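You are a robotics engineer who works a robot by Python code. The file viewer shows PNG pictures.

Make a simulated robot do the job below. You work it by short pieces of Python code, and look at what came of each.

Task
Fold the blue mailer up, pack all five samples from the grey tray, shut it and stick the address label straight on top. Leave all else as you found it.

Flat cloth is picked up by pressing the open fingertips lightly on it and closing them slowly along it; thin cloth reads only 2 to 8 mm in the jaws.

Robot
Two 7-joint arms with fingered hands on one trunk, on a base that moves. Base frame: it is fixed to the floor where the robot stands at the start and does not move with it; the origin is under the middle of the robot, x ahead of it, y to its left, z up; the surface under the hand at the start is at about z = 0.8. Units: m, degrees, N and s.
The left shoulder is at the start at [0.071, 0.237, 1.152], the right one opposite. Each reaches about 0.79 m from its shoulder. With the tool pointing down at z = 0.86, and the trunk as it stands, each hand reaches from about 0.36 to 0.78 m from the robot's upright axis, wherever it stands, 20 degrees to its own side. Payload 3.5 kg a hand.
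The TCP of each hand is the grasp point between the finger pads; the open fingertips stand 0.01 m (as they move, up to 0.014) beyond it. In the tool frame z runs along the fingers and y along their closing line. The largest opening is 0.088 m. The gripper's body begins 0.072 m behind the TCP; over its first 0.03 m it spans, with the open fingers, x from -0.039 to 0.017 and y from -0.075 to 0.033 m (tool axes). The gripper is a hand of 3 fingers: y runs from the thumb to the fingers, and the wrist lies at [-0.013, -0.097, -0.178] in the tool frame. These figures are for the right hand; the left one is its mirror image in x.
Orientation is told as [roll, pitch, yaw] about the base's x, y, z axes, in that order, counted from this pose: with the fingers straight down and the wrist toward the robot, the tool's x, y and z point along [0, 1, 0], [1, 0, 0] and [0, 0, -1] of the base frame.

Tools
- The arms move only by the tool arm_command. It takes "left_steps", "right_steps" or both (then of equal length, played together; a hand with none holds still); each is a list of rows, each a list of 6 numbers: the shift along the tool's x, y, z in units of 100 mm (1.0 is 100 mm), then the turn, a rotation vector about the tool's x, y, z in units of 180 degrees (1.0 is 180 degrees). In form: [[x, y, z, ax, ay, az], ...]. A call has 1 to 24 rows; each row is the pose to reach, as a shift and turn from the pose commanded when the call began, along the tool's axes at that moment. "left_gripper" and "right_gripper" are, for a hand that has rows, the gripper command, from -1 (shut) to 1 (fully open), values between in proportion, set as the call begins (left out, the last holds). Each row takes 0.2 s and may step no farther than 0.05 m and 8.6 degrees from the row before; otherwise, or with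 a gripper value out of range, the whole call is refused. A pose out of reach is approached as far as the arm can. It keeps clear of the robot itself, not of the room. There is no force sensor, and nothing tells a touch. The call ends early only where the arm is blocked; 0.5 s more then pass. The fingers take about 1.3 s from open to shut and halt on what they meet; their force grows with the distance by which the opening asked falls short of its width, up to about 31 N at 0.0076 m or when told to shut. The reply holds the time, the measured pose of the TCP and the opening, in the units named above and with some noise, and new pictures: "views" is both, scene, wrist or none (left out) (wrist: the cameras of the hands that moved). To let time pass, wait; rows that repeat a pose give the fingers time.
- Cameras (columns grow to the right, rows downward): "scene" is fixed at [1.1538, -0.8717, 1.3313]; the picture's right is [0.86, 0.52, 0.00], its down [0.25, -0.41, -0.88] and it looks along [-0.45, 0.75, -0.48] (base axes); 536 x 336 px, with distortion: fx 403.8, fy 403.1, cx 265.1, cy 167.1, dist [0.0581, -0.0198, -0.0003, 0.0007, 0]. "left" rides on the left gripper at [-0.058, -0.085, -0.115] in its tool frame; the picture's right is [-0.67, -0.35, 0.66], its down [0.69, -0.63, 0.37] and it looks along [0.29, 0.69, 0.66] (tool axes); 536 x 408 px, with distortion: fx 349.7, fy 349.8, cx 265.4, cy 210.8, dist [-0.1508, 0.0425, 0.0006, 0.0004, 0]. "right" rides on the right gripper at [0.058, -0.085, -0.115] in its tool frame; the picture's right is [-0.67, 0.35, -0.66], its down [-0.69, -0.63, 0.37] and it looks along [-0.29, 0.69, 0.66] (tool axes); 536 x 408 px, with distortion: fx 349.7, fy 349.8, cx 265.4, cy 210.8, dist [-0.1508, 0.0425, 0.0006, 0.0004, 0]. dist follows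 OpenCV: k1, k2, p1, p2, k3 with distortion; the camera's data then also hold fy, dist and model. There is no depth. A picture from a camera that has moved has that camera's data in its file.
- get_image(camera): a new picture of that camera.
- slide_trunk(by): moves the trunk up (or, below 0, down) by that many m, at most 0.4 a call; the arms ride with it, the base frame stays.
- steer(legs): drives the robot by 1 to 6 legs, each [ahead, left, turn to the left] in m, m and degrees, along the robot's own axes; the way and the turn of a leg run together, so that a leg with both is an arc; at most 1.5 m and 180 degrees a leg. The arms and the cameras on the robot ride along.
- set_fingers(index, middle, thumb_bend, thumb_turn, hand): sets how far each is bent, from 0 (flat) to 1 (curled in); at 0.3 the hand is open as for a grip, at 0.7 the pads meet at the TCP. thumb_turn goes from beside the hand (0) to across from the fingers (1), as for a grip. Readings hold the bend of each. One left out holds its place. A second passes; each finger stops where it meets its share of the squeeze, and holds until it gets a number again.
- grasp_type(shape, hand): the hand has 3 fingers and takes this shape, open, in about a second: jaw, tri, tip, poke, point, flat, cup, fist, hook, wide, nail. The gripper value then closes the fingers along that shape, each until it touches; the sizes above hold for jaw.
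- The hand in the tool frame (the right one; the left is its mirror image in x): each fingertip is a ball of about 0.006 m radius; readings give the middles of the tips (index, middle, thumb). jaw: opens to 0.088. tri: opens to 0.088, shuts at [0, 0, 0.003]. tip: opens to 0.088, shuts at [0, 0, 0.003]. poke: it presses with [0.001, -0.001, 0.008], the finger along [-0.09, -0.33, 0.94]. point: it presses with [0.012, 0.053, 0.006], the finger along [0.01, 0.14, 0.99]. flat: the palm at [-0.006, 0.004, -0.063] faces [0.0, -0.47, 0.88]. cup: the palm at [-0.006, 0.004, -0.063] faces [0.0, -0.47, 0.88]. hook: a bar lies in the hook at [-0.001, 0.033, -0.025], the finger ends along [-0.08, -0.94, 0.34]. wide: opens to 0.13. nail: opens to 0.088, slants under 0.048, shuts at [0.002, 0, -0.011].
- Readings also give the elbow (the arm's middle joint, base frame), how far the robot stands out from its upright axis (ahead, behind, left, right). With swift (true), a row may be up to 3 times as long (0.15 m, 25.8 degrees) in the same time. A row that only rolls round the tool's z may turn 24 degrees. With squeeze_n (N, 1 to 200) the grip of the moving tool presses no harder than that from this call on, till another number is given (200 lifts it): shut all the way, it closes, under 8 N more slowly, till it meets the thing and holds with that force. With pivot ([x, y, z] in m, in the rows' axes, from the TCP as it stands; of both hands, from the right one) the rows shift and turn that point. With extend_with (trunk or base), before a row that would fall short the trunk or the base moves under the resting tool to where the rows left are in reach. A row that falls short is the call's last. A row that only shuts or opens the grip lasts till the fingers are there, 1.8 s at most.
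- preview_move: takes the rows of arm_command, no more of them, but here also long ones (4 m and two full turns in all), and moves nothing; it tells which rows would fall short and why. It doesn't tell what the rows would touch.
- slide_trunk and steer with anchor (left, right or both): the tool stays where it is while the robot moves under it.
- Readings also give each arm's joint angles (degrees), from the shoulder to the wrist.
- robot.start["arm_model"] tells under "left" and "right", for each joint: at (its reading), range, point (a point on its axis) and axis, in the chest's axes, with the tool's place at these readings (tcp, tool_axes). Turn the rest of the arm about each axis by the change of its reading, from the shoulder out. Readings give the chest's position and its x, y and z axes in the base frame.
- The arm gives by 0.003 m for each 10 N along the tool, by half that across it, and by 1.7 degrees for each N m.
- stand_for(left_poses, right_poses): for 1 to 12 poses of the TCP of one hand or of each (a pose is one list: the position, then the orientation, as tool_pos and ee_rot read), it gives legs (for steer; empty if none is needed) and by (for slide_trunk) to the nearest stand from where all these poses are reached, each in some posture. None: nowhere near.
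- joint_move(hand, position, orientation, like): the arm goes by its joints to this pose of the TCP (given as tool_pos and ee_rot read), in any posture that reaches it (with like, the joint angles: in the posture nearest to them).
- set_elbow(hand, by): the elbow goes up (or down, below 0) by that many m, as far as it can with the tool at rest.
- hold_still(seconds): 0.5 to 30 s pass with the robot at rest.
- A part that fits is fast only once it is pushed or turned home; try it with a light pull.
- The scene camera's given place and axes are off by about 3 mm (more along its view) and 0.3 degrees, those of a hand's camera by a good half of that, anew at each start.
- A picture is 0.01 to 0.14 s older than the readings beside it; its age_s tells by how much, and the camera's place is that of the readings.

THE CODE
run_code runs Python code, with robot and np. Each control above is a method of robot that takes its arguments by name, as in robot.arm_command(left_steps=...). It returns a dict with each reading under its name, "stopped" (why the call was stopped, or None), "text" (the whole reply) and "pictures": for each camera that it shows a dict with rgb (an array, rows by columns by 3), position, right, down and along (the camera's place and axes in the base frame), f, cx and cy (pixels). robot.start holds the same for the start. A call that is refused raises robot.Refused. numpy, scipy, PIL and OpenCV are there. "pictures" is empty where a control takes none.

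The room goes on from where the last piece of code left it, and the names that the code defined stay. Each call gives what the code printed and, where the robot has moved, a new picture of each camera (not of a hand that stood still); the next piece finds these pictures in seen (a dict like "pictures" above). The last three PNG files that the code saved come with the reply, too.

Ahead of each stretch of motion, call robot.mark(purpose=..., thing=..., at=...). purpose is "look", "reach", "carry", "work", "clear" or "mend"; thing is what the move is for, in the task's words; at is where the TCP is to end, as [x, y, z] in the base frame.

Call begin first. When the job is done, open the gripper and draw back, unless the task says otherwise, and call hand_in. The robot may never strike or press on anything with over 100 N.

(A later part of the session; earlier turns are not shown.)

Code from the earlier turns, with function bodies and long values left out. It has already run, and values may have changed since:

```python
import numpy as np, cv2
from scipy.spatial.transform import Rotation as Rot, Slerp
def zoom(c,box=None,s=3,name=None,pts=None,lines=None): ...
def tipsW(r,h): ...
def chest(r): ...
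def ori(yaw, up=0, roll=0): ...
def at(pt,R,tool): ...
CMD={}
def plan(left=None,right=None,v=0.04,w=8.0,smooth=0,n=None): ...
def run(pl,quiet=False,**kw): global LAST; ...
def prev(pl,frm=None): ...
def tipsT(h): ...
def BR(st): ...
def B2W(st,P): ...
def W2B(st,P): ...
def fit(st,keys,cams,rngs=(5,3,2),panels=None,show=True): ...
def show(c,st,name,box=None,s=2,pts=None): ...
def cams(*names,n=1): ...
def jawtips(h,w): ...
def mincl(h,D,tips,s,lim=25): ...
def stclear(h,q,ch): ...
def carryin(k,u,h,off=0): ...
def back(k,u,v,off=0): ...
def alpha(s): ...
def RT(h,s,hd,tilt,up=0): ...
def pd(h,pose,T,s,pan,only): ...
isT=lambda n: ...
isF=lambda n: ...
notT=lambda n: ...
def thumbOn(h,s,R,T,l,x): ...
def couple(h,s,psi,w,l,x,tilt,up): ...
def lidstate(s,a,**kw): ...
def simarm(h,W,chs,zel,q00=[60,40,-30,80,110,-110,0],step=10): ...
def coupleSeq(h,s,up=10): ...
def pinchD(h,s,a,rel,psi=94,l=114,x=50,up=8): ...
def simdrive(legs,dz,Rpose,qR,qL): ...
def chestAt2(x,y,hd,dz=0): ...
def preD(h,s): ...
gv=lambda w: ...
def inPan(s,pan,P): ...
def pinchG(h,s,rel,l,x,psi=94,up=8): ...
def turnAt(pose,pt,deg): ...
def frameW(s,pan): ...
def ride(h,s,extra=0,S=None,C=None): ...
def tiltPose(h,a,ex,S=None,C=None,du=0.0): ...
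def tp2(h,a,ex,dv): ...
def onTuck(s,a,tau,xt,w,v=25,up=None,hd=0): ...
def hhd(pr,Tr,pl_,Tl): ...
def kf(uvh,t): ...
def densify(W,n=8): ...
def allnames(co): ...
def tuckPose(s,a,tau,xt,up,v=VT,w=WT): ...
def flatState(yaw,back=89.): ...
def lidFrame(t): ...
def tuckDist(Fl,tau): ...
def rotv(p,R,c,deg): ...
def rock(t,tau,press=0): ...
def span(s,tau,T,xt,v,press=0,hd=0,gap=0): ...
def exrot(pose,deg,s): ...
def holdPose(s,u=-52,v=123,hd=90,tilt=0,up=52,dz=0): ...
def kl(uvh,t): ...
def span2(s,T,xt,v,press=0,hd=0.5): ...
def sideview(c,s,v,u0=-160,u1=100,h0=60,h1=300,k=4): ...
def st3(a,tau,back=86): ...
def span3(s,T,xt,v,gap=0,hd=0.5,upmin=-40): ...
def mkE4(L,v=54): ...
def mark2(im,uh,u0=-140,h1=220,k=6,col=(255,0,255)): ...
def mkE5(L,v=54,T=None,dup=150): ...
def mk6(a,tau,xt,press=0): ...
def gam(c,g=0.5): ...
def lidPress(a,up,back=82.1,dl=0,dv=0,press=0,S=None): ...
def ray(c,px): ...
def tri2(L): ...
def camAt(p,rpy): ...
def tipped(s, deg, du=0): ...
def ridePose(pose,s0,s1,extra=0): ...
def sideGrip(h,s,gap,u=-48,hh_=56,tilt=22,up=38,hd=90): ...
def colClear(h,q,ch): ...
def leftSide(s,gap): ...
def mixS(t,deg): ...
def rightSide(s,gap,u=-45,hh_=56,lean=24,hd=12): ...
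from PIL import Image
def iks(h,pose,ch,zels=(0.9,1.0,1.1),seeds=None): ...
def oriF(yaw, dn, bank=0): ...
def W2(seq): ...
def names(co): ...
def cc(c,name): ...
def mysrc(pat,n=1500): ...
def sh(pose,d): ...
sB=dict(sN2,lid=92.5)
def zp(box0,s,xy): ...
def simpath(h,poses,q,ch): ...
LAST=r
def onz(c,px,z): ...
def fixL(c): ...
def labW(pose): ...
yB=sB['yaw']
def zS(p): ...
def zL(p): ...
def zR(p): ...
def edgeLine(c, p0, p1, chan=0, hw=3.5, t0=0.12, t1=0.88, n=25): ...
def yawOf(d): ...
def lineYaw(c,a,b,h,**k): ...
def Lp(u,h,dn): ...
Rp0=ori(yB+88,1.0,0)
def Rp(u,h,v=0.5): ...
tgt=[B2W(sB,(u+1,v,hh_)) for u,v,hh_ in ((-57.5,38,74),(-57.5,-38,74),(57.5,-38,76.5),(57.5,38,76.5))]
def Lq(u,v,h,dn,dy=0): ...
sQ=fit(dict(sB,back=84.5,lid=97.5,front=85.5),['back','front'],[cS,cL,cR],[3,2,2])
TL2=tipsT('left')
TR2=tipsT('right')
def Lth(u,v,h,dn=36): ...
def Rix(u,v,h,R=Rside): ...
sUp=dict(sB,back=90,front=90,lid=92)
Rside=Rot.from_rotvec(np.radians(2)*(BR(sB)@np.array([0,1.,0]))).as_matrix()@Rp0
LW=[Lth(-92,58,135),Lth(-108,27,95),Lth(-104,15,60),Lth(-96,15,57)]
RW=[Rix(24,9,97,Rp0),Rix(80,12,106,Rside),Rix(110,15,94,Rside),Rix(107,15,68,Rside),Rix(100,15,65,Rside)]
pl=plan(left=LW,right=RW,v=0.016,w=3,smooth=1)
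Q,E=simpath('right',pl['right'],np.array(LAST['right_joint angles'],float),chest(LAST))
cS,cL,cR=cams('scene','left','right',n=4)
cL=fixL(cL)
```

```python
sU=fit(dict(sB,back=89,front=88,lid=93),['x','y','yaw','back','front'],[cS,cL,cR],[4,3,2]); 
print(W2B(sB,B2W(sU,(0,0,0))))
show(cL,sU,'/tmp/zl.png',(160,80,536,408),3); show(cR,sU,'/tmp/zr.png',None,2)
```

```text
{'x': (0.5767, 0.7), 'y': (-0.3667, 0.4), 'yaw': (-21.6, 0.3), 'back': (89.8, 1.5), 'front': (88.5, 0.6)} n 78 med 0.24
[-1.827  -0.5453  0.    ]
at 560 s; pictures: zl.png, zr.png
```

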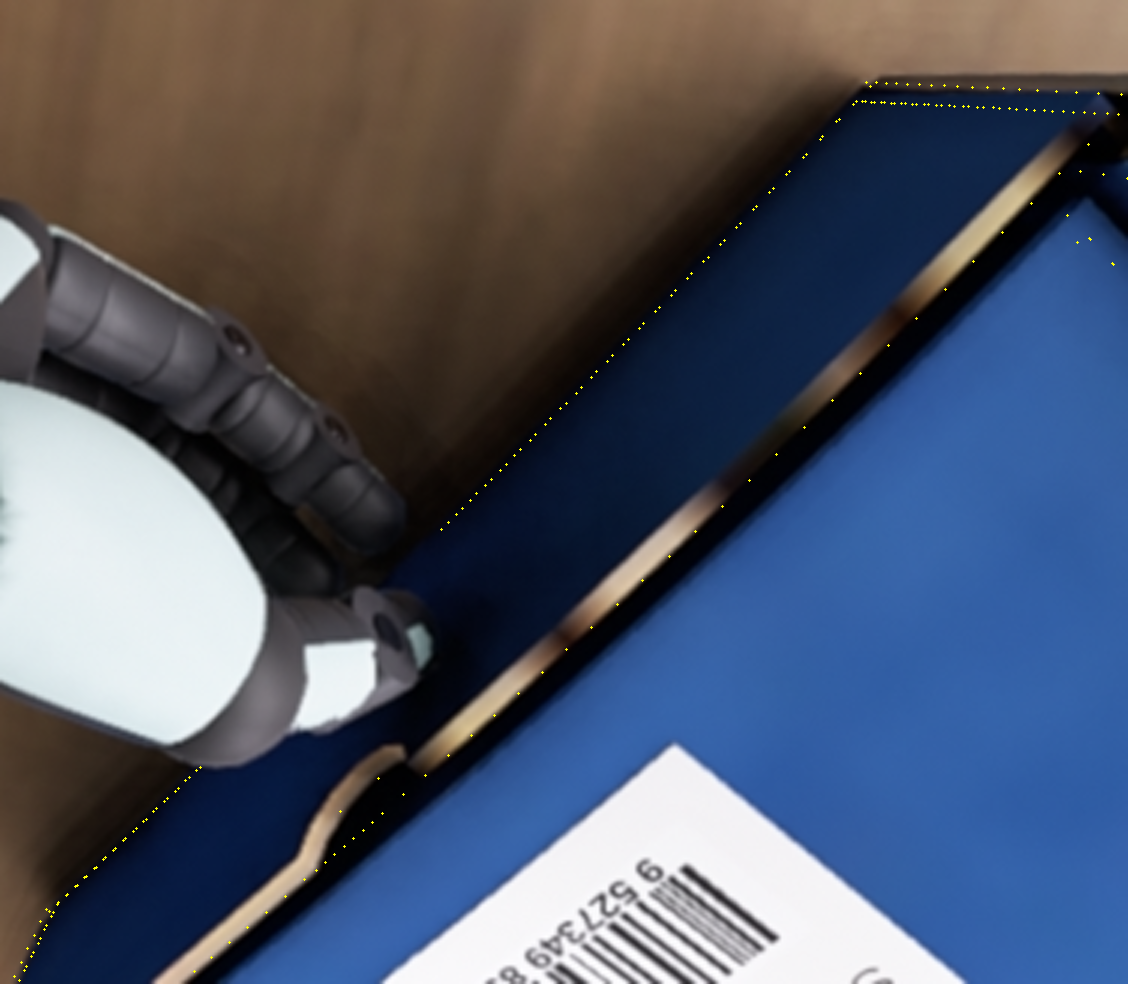

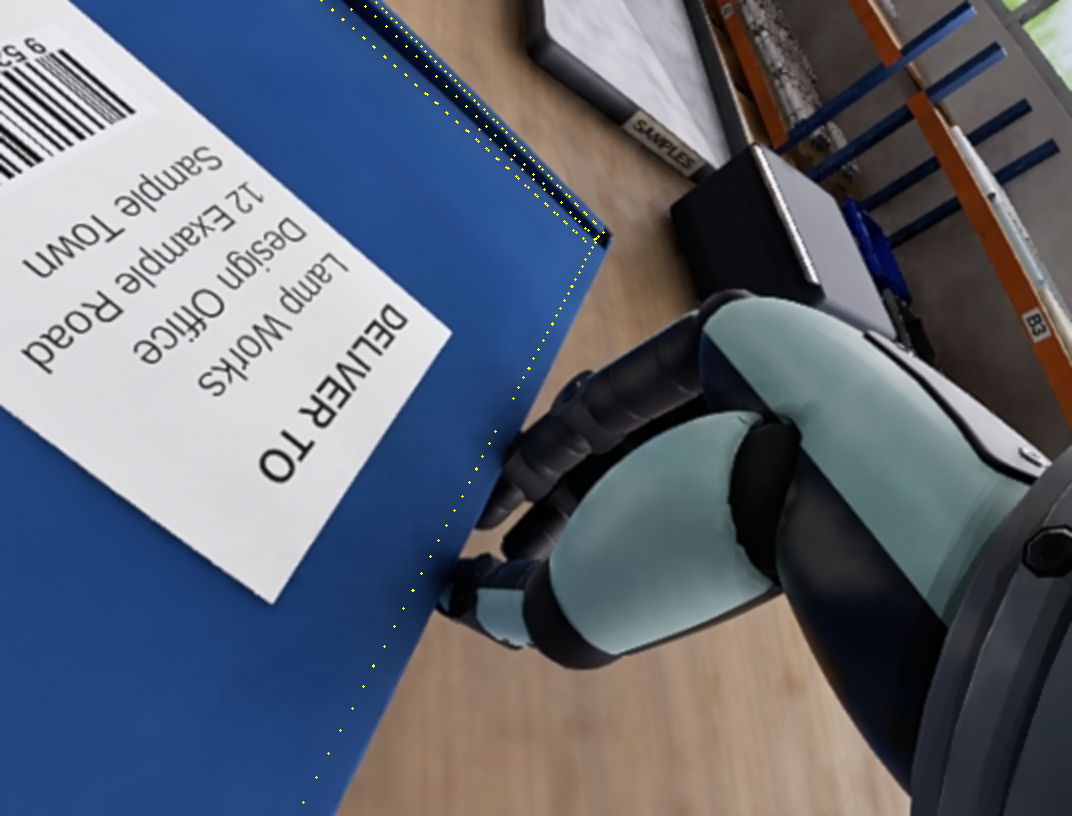

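```python
robot.mark(purpose='mend',thing='blue mailer: square up the front and back walls',at=[float(x) for x in Lth(-83,15,57)[0]])
r=run(plan(left=[Lth(-83,15,57)],right=[Rix(84.5,15,65,Rside)],n=2),quiet=True)
LW=[Lth(-97,15,58),Lth(-108,22,80),Lth(-104,45,135)]
RW=[Rix(97,15,66,Rside),Rix(106,12,85,Rside),Rix(92,-15,135,ori(63,4,0))]
LW2=[Lth(-85,85,190,38),Lth(-70,105,225,40)]
RW2=[(B2W(sB,(45,-110,185)),ori(55,10,0)),(B2W(sB,(5,-185,215)),ori(48,14,0))]
pl=plan(left=LW,right=RW,v=0.016,w=3,smooth=1)
allL=densify([CMD['left']]+LW+LW2,4); allR=densify([CMD['right']]+RW+RW2,4)
Q,E=simpath('left',allL,np.array(LAST['left_joint angles'],float),chest(LAST)); print(min(colClear('left',q,chest(LAST))[0] for q in Q),min(stclear('left',q,chest(LAST)) for q in Q),np.round(Q[-1]),E.max())
Q,E=simpath('right',allR,np.array(LAST['right_joint angles'],float),chest(LAST)); print(np.round(Q[-1]),E.max())
print(mincl('left',pl['left'][1:],TL2,sU,20),mincl('right',pl['right'][1:],TR2,sU,20))
robot.mark(purpose='clear',thing='blue mailer (shut and labelled)',at=[float(x) for x in RW2[-1][0]])
r=run(pl)
cS,cL,cR=cams('scene','left','right',n=4); cL=fixL(cL)
sV=fit(dict(sU),['x','y','yaw','back','front'],[cS,cL,cR],[4,3,2])
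zoom(cL,None,2,'/tmp/zl.png'); show(cS,sV,'/tmp/now_s.png',(60,110,260,270),5); zoom(cR,None,2,'/tmp/zr.png')
```

```text
0.048 0.09187561350844647 [  78.   69.  -62.  133.  115. -104.  -77.] 0.00013578065907344152
[ 123.   72. -130.  122.  -20.    2.  121.] 0.00017220262689792798
{'front': (9.9, 't2', 0), 'lid': (15.7, 't2', 0), 'tuck': (14.2, 't2', 0)} {'back': (15.9, 'i3', 0), 'lid': (17.3, 'i2', 0)}
  > left joints allow a turn about the tool's z of: [130.0, -180.0]
  > right joints allow a turn about the tool's z of: [50.0, -40.0]
left t 562.8 [ 0.4922 -0.2818  0.9304] [ -0.4  53.4 155.5] err mm [1.1 1.8 0.7] deg 0.8 w 0.0109 q [  69   55  -72  139   91 -107  -59]
right t 562.8 [ 0.6582 -0.4258  0.9389] [ 0.2 -4.3 62.9] err mm [-0.7 -0.1 -1.3] deg 0.4 w 0.0074 q [ 110   29 -125   70   -6   30   99]
{'x': (0.5793, 0.6), 'y': (-0.3677, 0.4), 'yaw': (-21.7, 0.2), 'back': (89.6, 1.9), 'front': (88.7, 0.5)} n 110 med 0.27
at 563 s; pictures: scene, right, left, zl.png, now_s.png, zr.png
```

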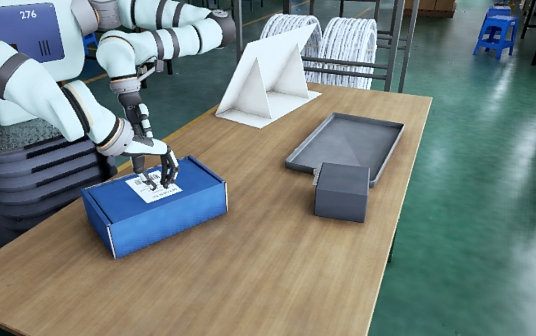

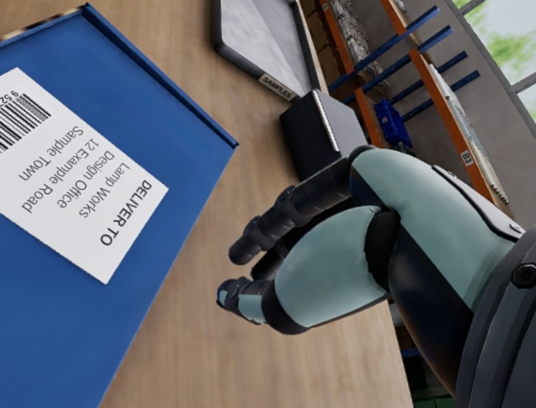

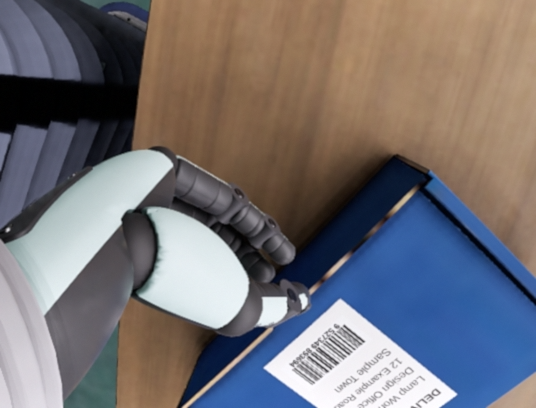

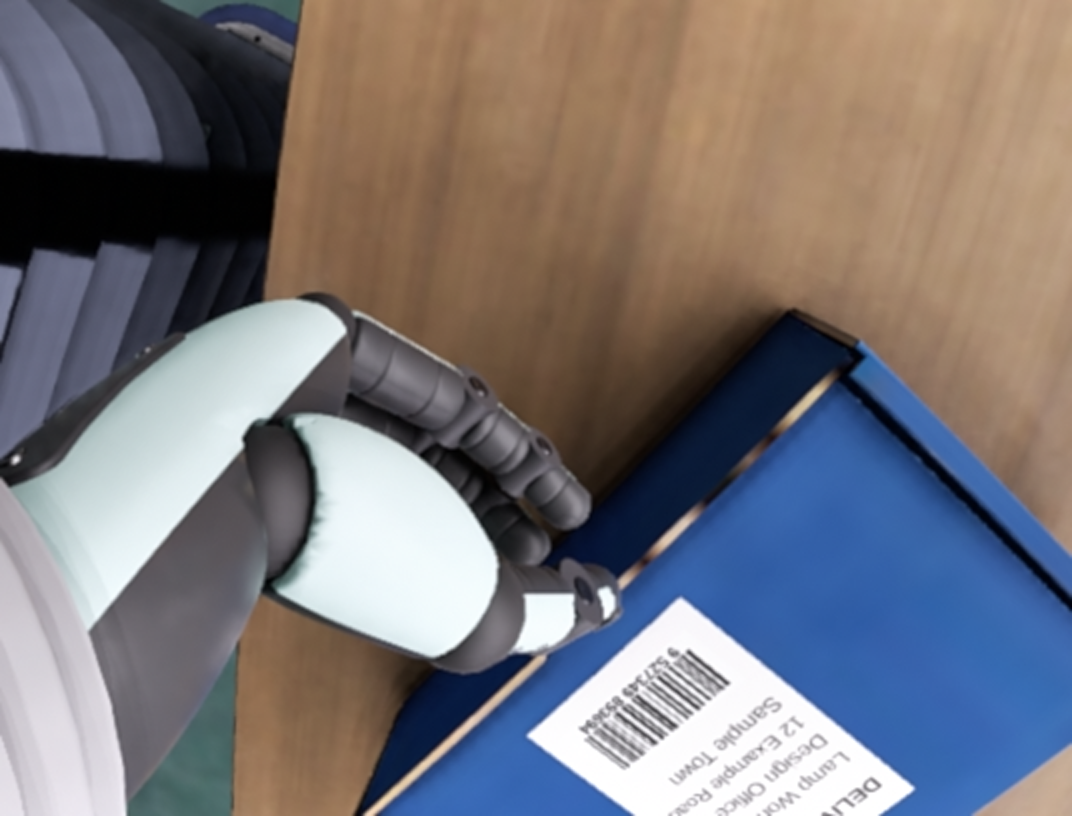

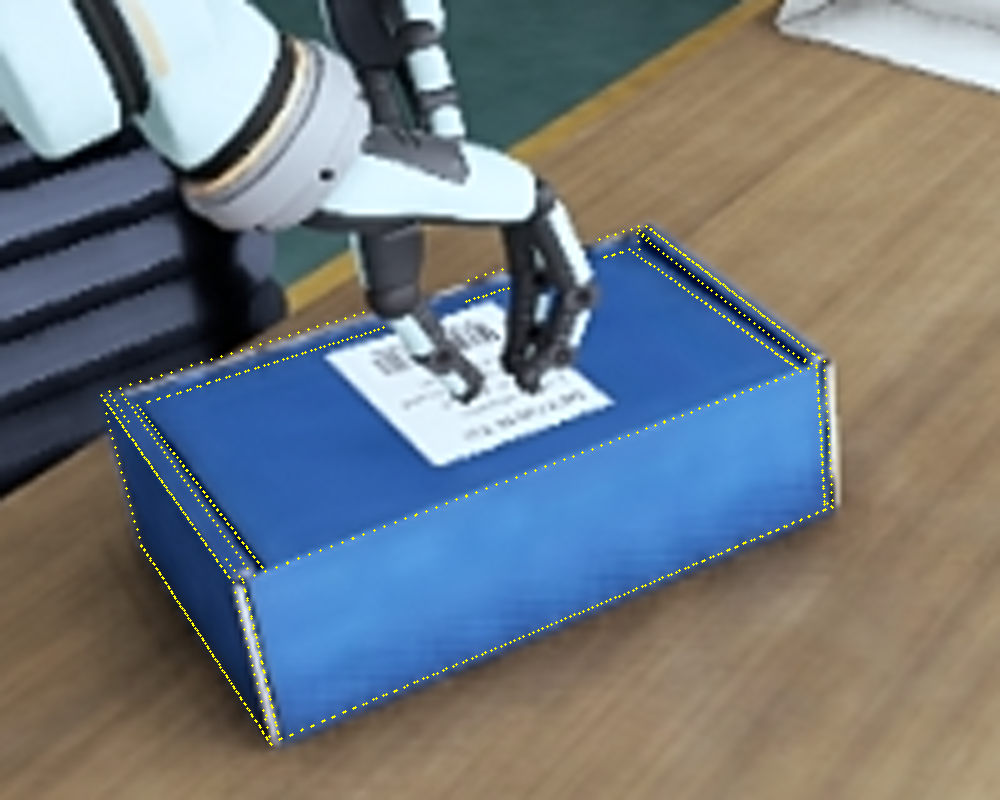

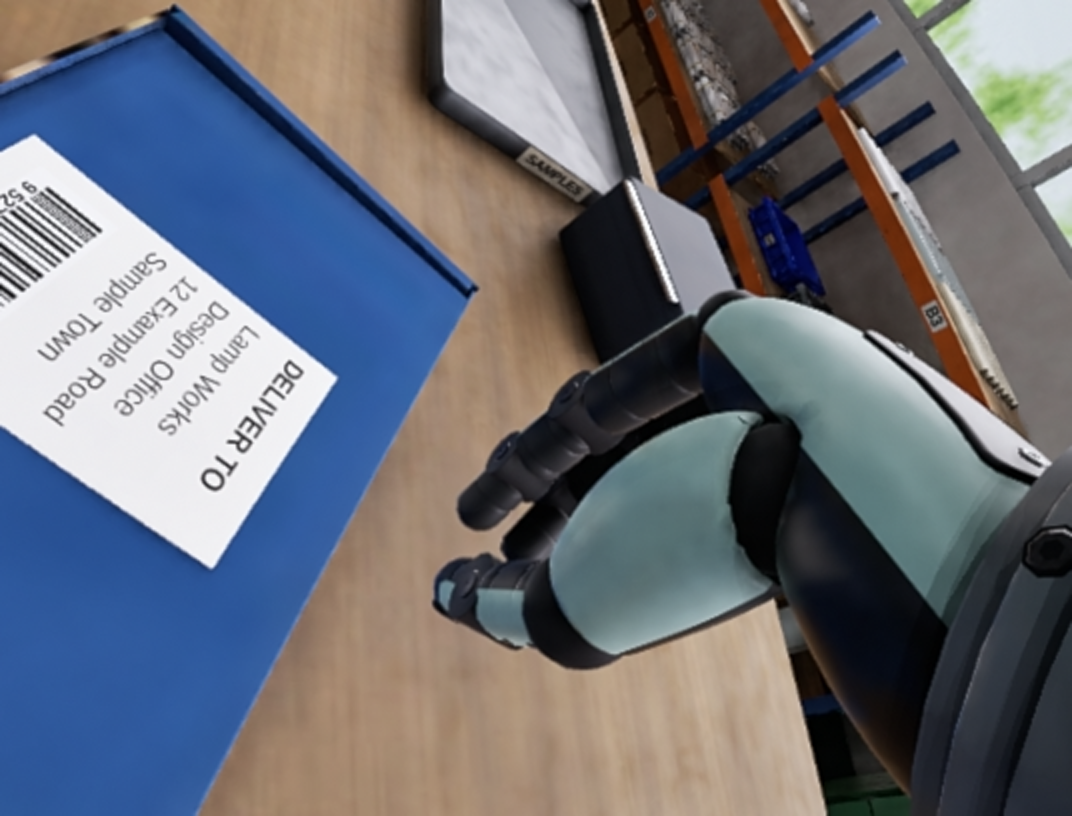

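```python
pl=plan(left=LW2,right=RW2,v=0.028,w=5,smooth=1); print(len(pl['left']),prev(pl))
print(mincl('left',pl['left'],jawtips('left',0.088),sV,40),mincl('right',pl['right'],np.array([[0.005,0.071,-0.011],[-0.009,0.073,-0.011],[0,-0.071,-0.011]]),sV,40))
robot.mark(purpose='clear',thing='blue mailer (shut and labelled)',at=[float(x) for x in RW2[-1][0]])
r=run(pl,left_gripper=1,right_gripper=0.5,squeeze_n=200)
cS,cL,cR=cams('scene','left','right',n=6); cL=fixL(cL)
sV=fit(dict(sV),['x','y','yaw','back','front'],[cS,cL,cR],[4,3,2])
zoom(cL,None,2,'/tmp/zl.png'); zoom(cS,(60,110,260,270),5,'/tmp/now_s.png'); zoom(cR,None,2,'/tmp/zr.png')
```

```text
9 every row is in reach
left fingertips at the last pose, as now bent (base frame): [[0.542, -0.233, 1.01], [0.536, -0.247, 1.011], [0.554, -0.244, 1.028]]
right fingertips at the last pose, as now bent (base frame): [[0.517, -0.529, 1.015], [0.528, -0.54, 1.016], [0.507, -0.549, 1.012]]
{} {}
  > left joints allow a turn about the tool's z of: [90.0, -130.0]
  > right joints allow a turn about the tool's z of: [160.0, -360.0]
left t 565.7 [ 0.5445 -0.2407  1.0212] [ -0.2  49.6 155.9] err mm [ 0.1 -0.4  0.9] deg 0.5 w 0.0871 q [  78   70  -62  134  115 -104  -78]
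right t 565.7 [ 0.5147 -0.5416  1.0162] [  0.2 -14.1  48. ] err mm [-0.  -1.1 -1.6] deg 0.2 w 0.0932 q [ 124   72 -132  123    0    2  101]
{'x': (0.5805, 0.4), 'y': (-0.369, 0.3), 'yaw': (-21.3, 0.1), 'back': (85.2, 0.8), 'front': (88.7, 0.4)} n 186 med 0.45
at 566 s; pictures: scene, right, left, zl.png, now_s.png, zr.png
```

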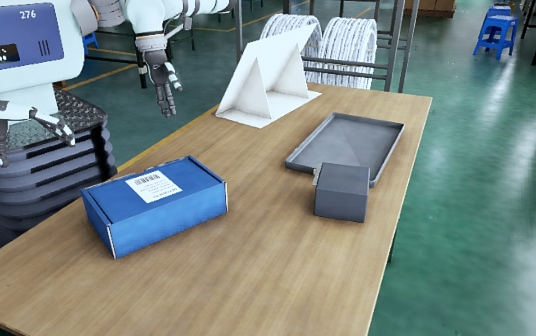

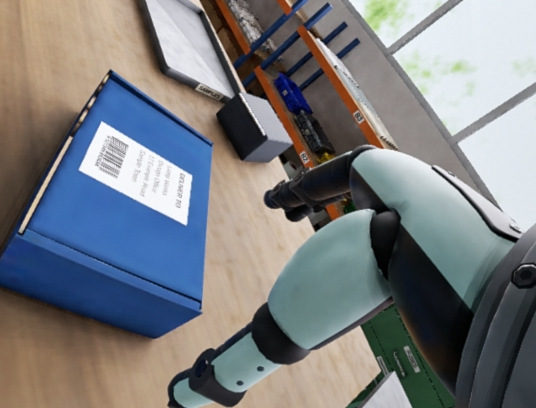

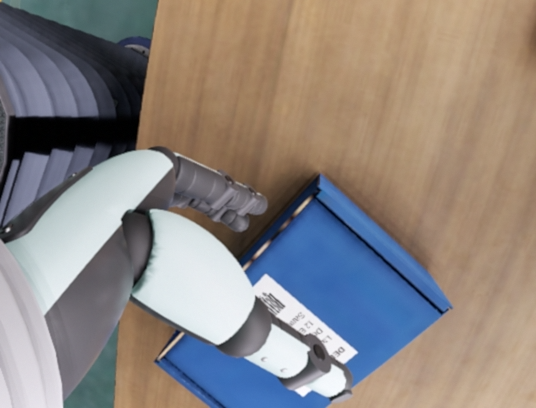

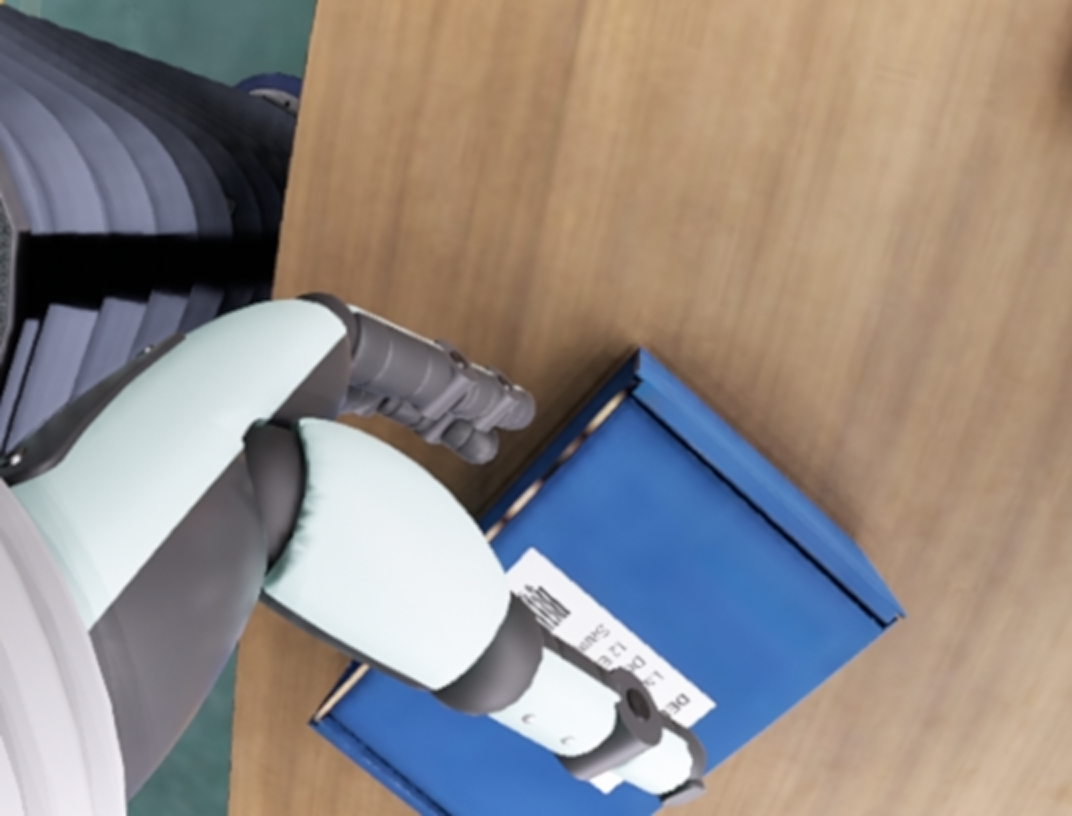

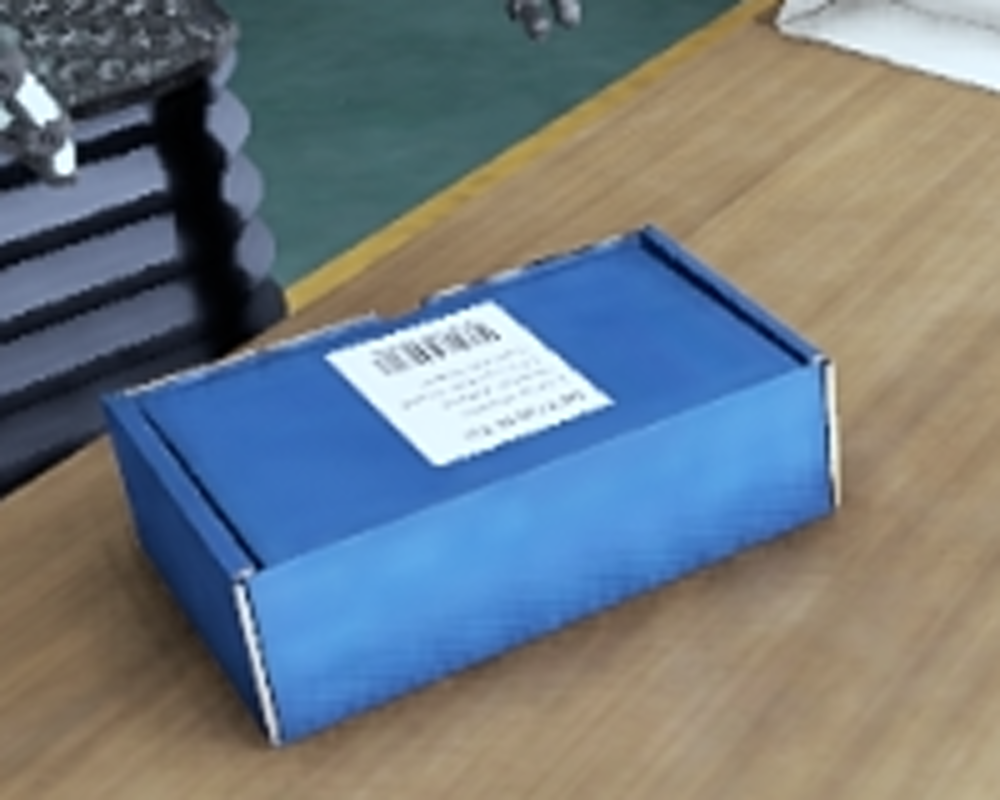

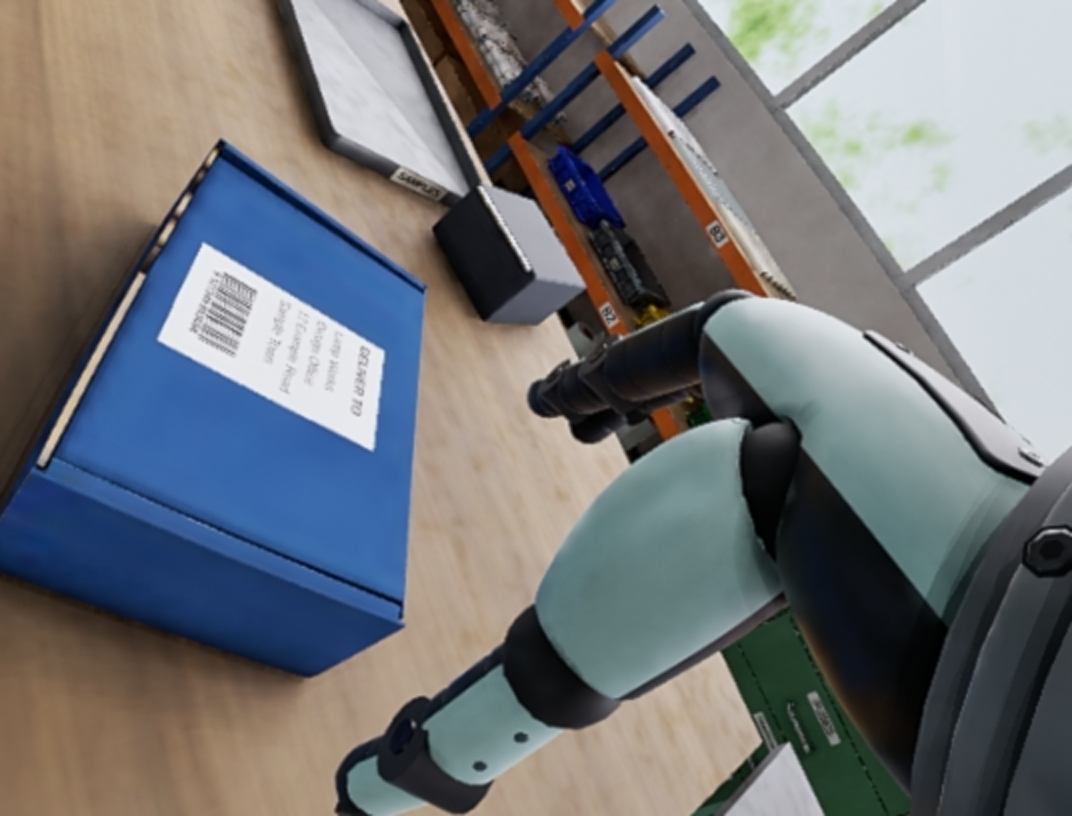

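```python
def lineB(c,a,b,h0=77.5,**k):
    E=edgeLine(c,a,b,**k); Q=[]
    for e in E:
        P=W2B(sV,onz(c,e,B2W(sV,(0,0,h0))[2]))
        for _ in range(2): P=W2B(sV,onz(c,e,B2W(sV,(0,0,76+P[0]*0.025 if h0==77.5 else h0))[2]))
        Q.append(P)
    Q=np.array(Q); m=Q[:,:2].mean(0); u_,s_,vt=np.linalg.svd(Q[:,:2]-m)
    return round((yawOf(vt[0])+45)%90-45,2),np.round(m,1),round(s_[1]/np.sqrt(len(Q)),2)
z2_=lambda p: zp((0,0),2,p)
cn={'NL':(203,242),'NR':(158,340),'FR':(374,451),'FL':(386,349)}
for a_,b_ in (('NL','FL'),('NR','FR'),('NL','NR'),('FL','FR')): print(a_,b_,lineB(cR,z2_(cn[a_]),z2_(cn[b_]),hw=2.5))
print('lid back',lineB(cR,z2_((426,292)),z2_((404,605)),hw=2.5)); print('front wall top',lineB(cR,z2_((138,275)),z2_((44,462)),h0=76.5,hw=3))
print('right wall top',lineB(cR,z2_((42,470)),z2_((402,627)),h0=78.5,hw=2,chan=2)); print('left wall top',lineB(cR,z2_((224,141)),z2_((426,287)),h0=78.5,hw=2.5))
s0=np.asarray(robot.start['pictures']['scene']['rgb']).astype(np.uint8); s1=np.asarray(cS['rgb']).astype(np.uint8)
im=Image.fromarray(np.vstack([s0,s1])); im=im.resize((im.width*2,im.height*2),Image.LANCZOS); im.save('/tmp/cmp.png')
zoom(gam(cR,0.7),(0,60,230,350),4,'/tmp/zr.png')
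```

```text
NL FL (np.float64(0.61), array([-6.6, 37.2]), np.float64(0.12))
NR FR (np.float64(0.53), array([ -6.7, -39.8]), np.float64(0.14))
NL NR (np.float64(0.15), array([-60.9,  -3.9]), np.float64(0.08))
FL FR (np.float64(0.19), array([53.4, -1.6]), np.float64(0.16))
lid back (np.float64(-0.4), array([ 77.9, -18.3]), np.float64(0.11))
front wall top (np.float64(0.88), array([-79. , -71.3]), np.float64(0.09))
right wall top (np.float64(-1.02), array([  -8.3, -126.4]), np.float64(0.09))
left wall top (np.float64(-0.67), array([ -3.3, 123.3]), np.float64(0.38))
at 566 s; pictures: cmp.png, zr.png
```

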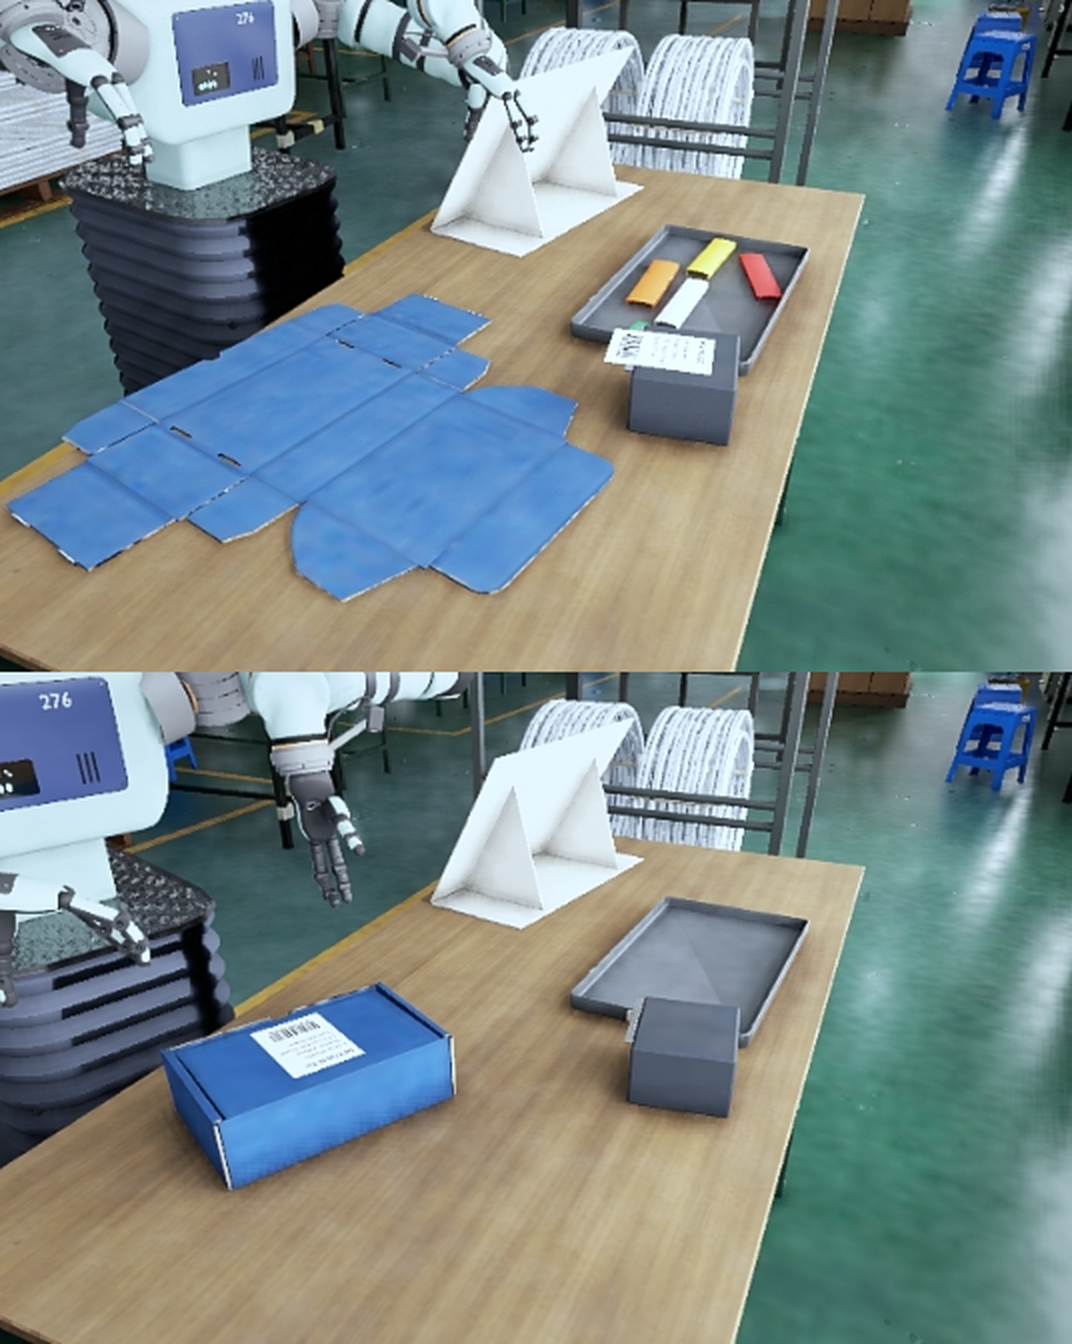

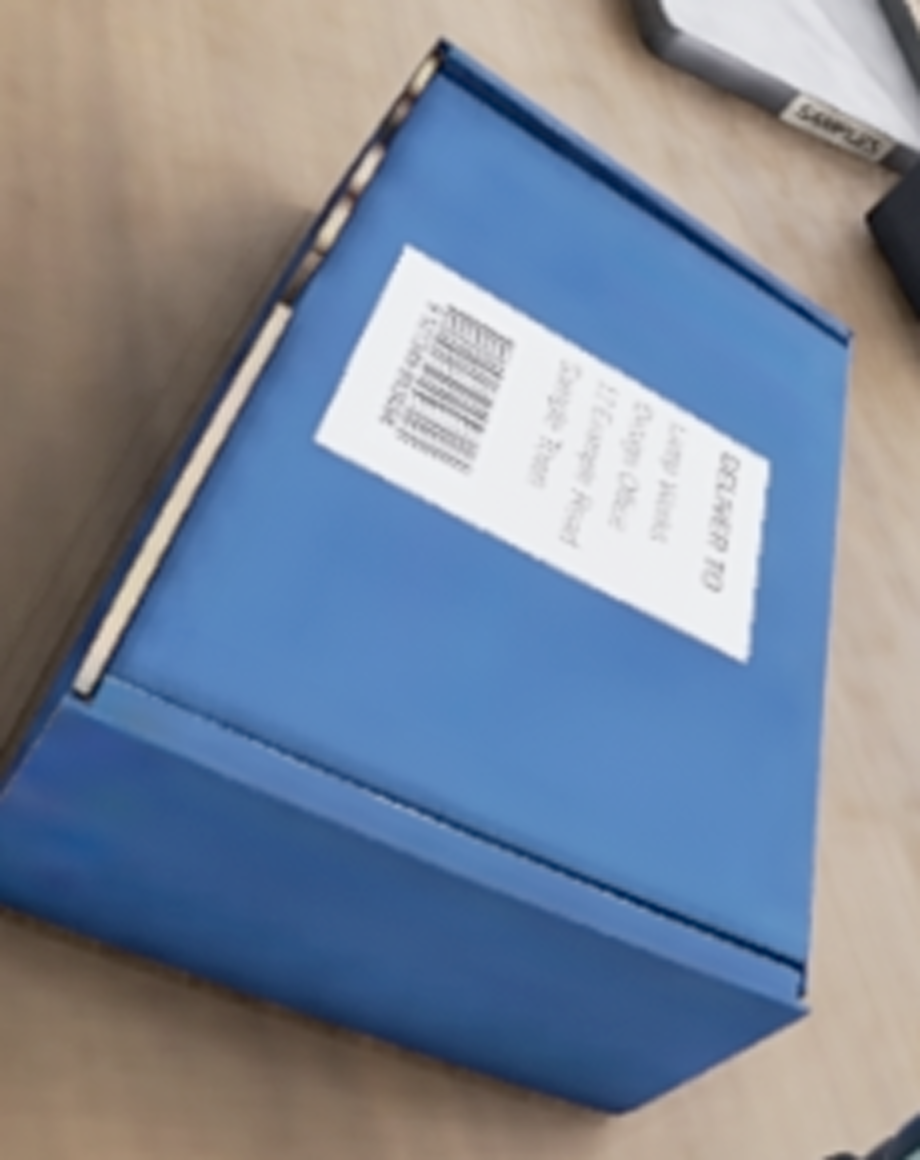

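Request:
hand_in()

```text
Handed in.
```

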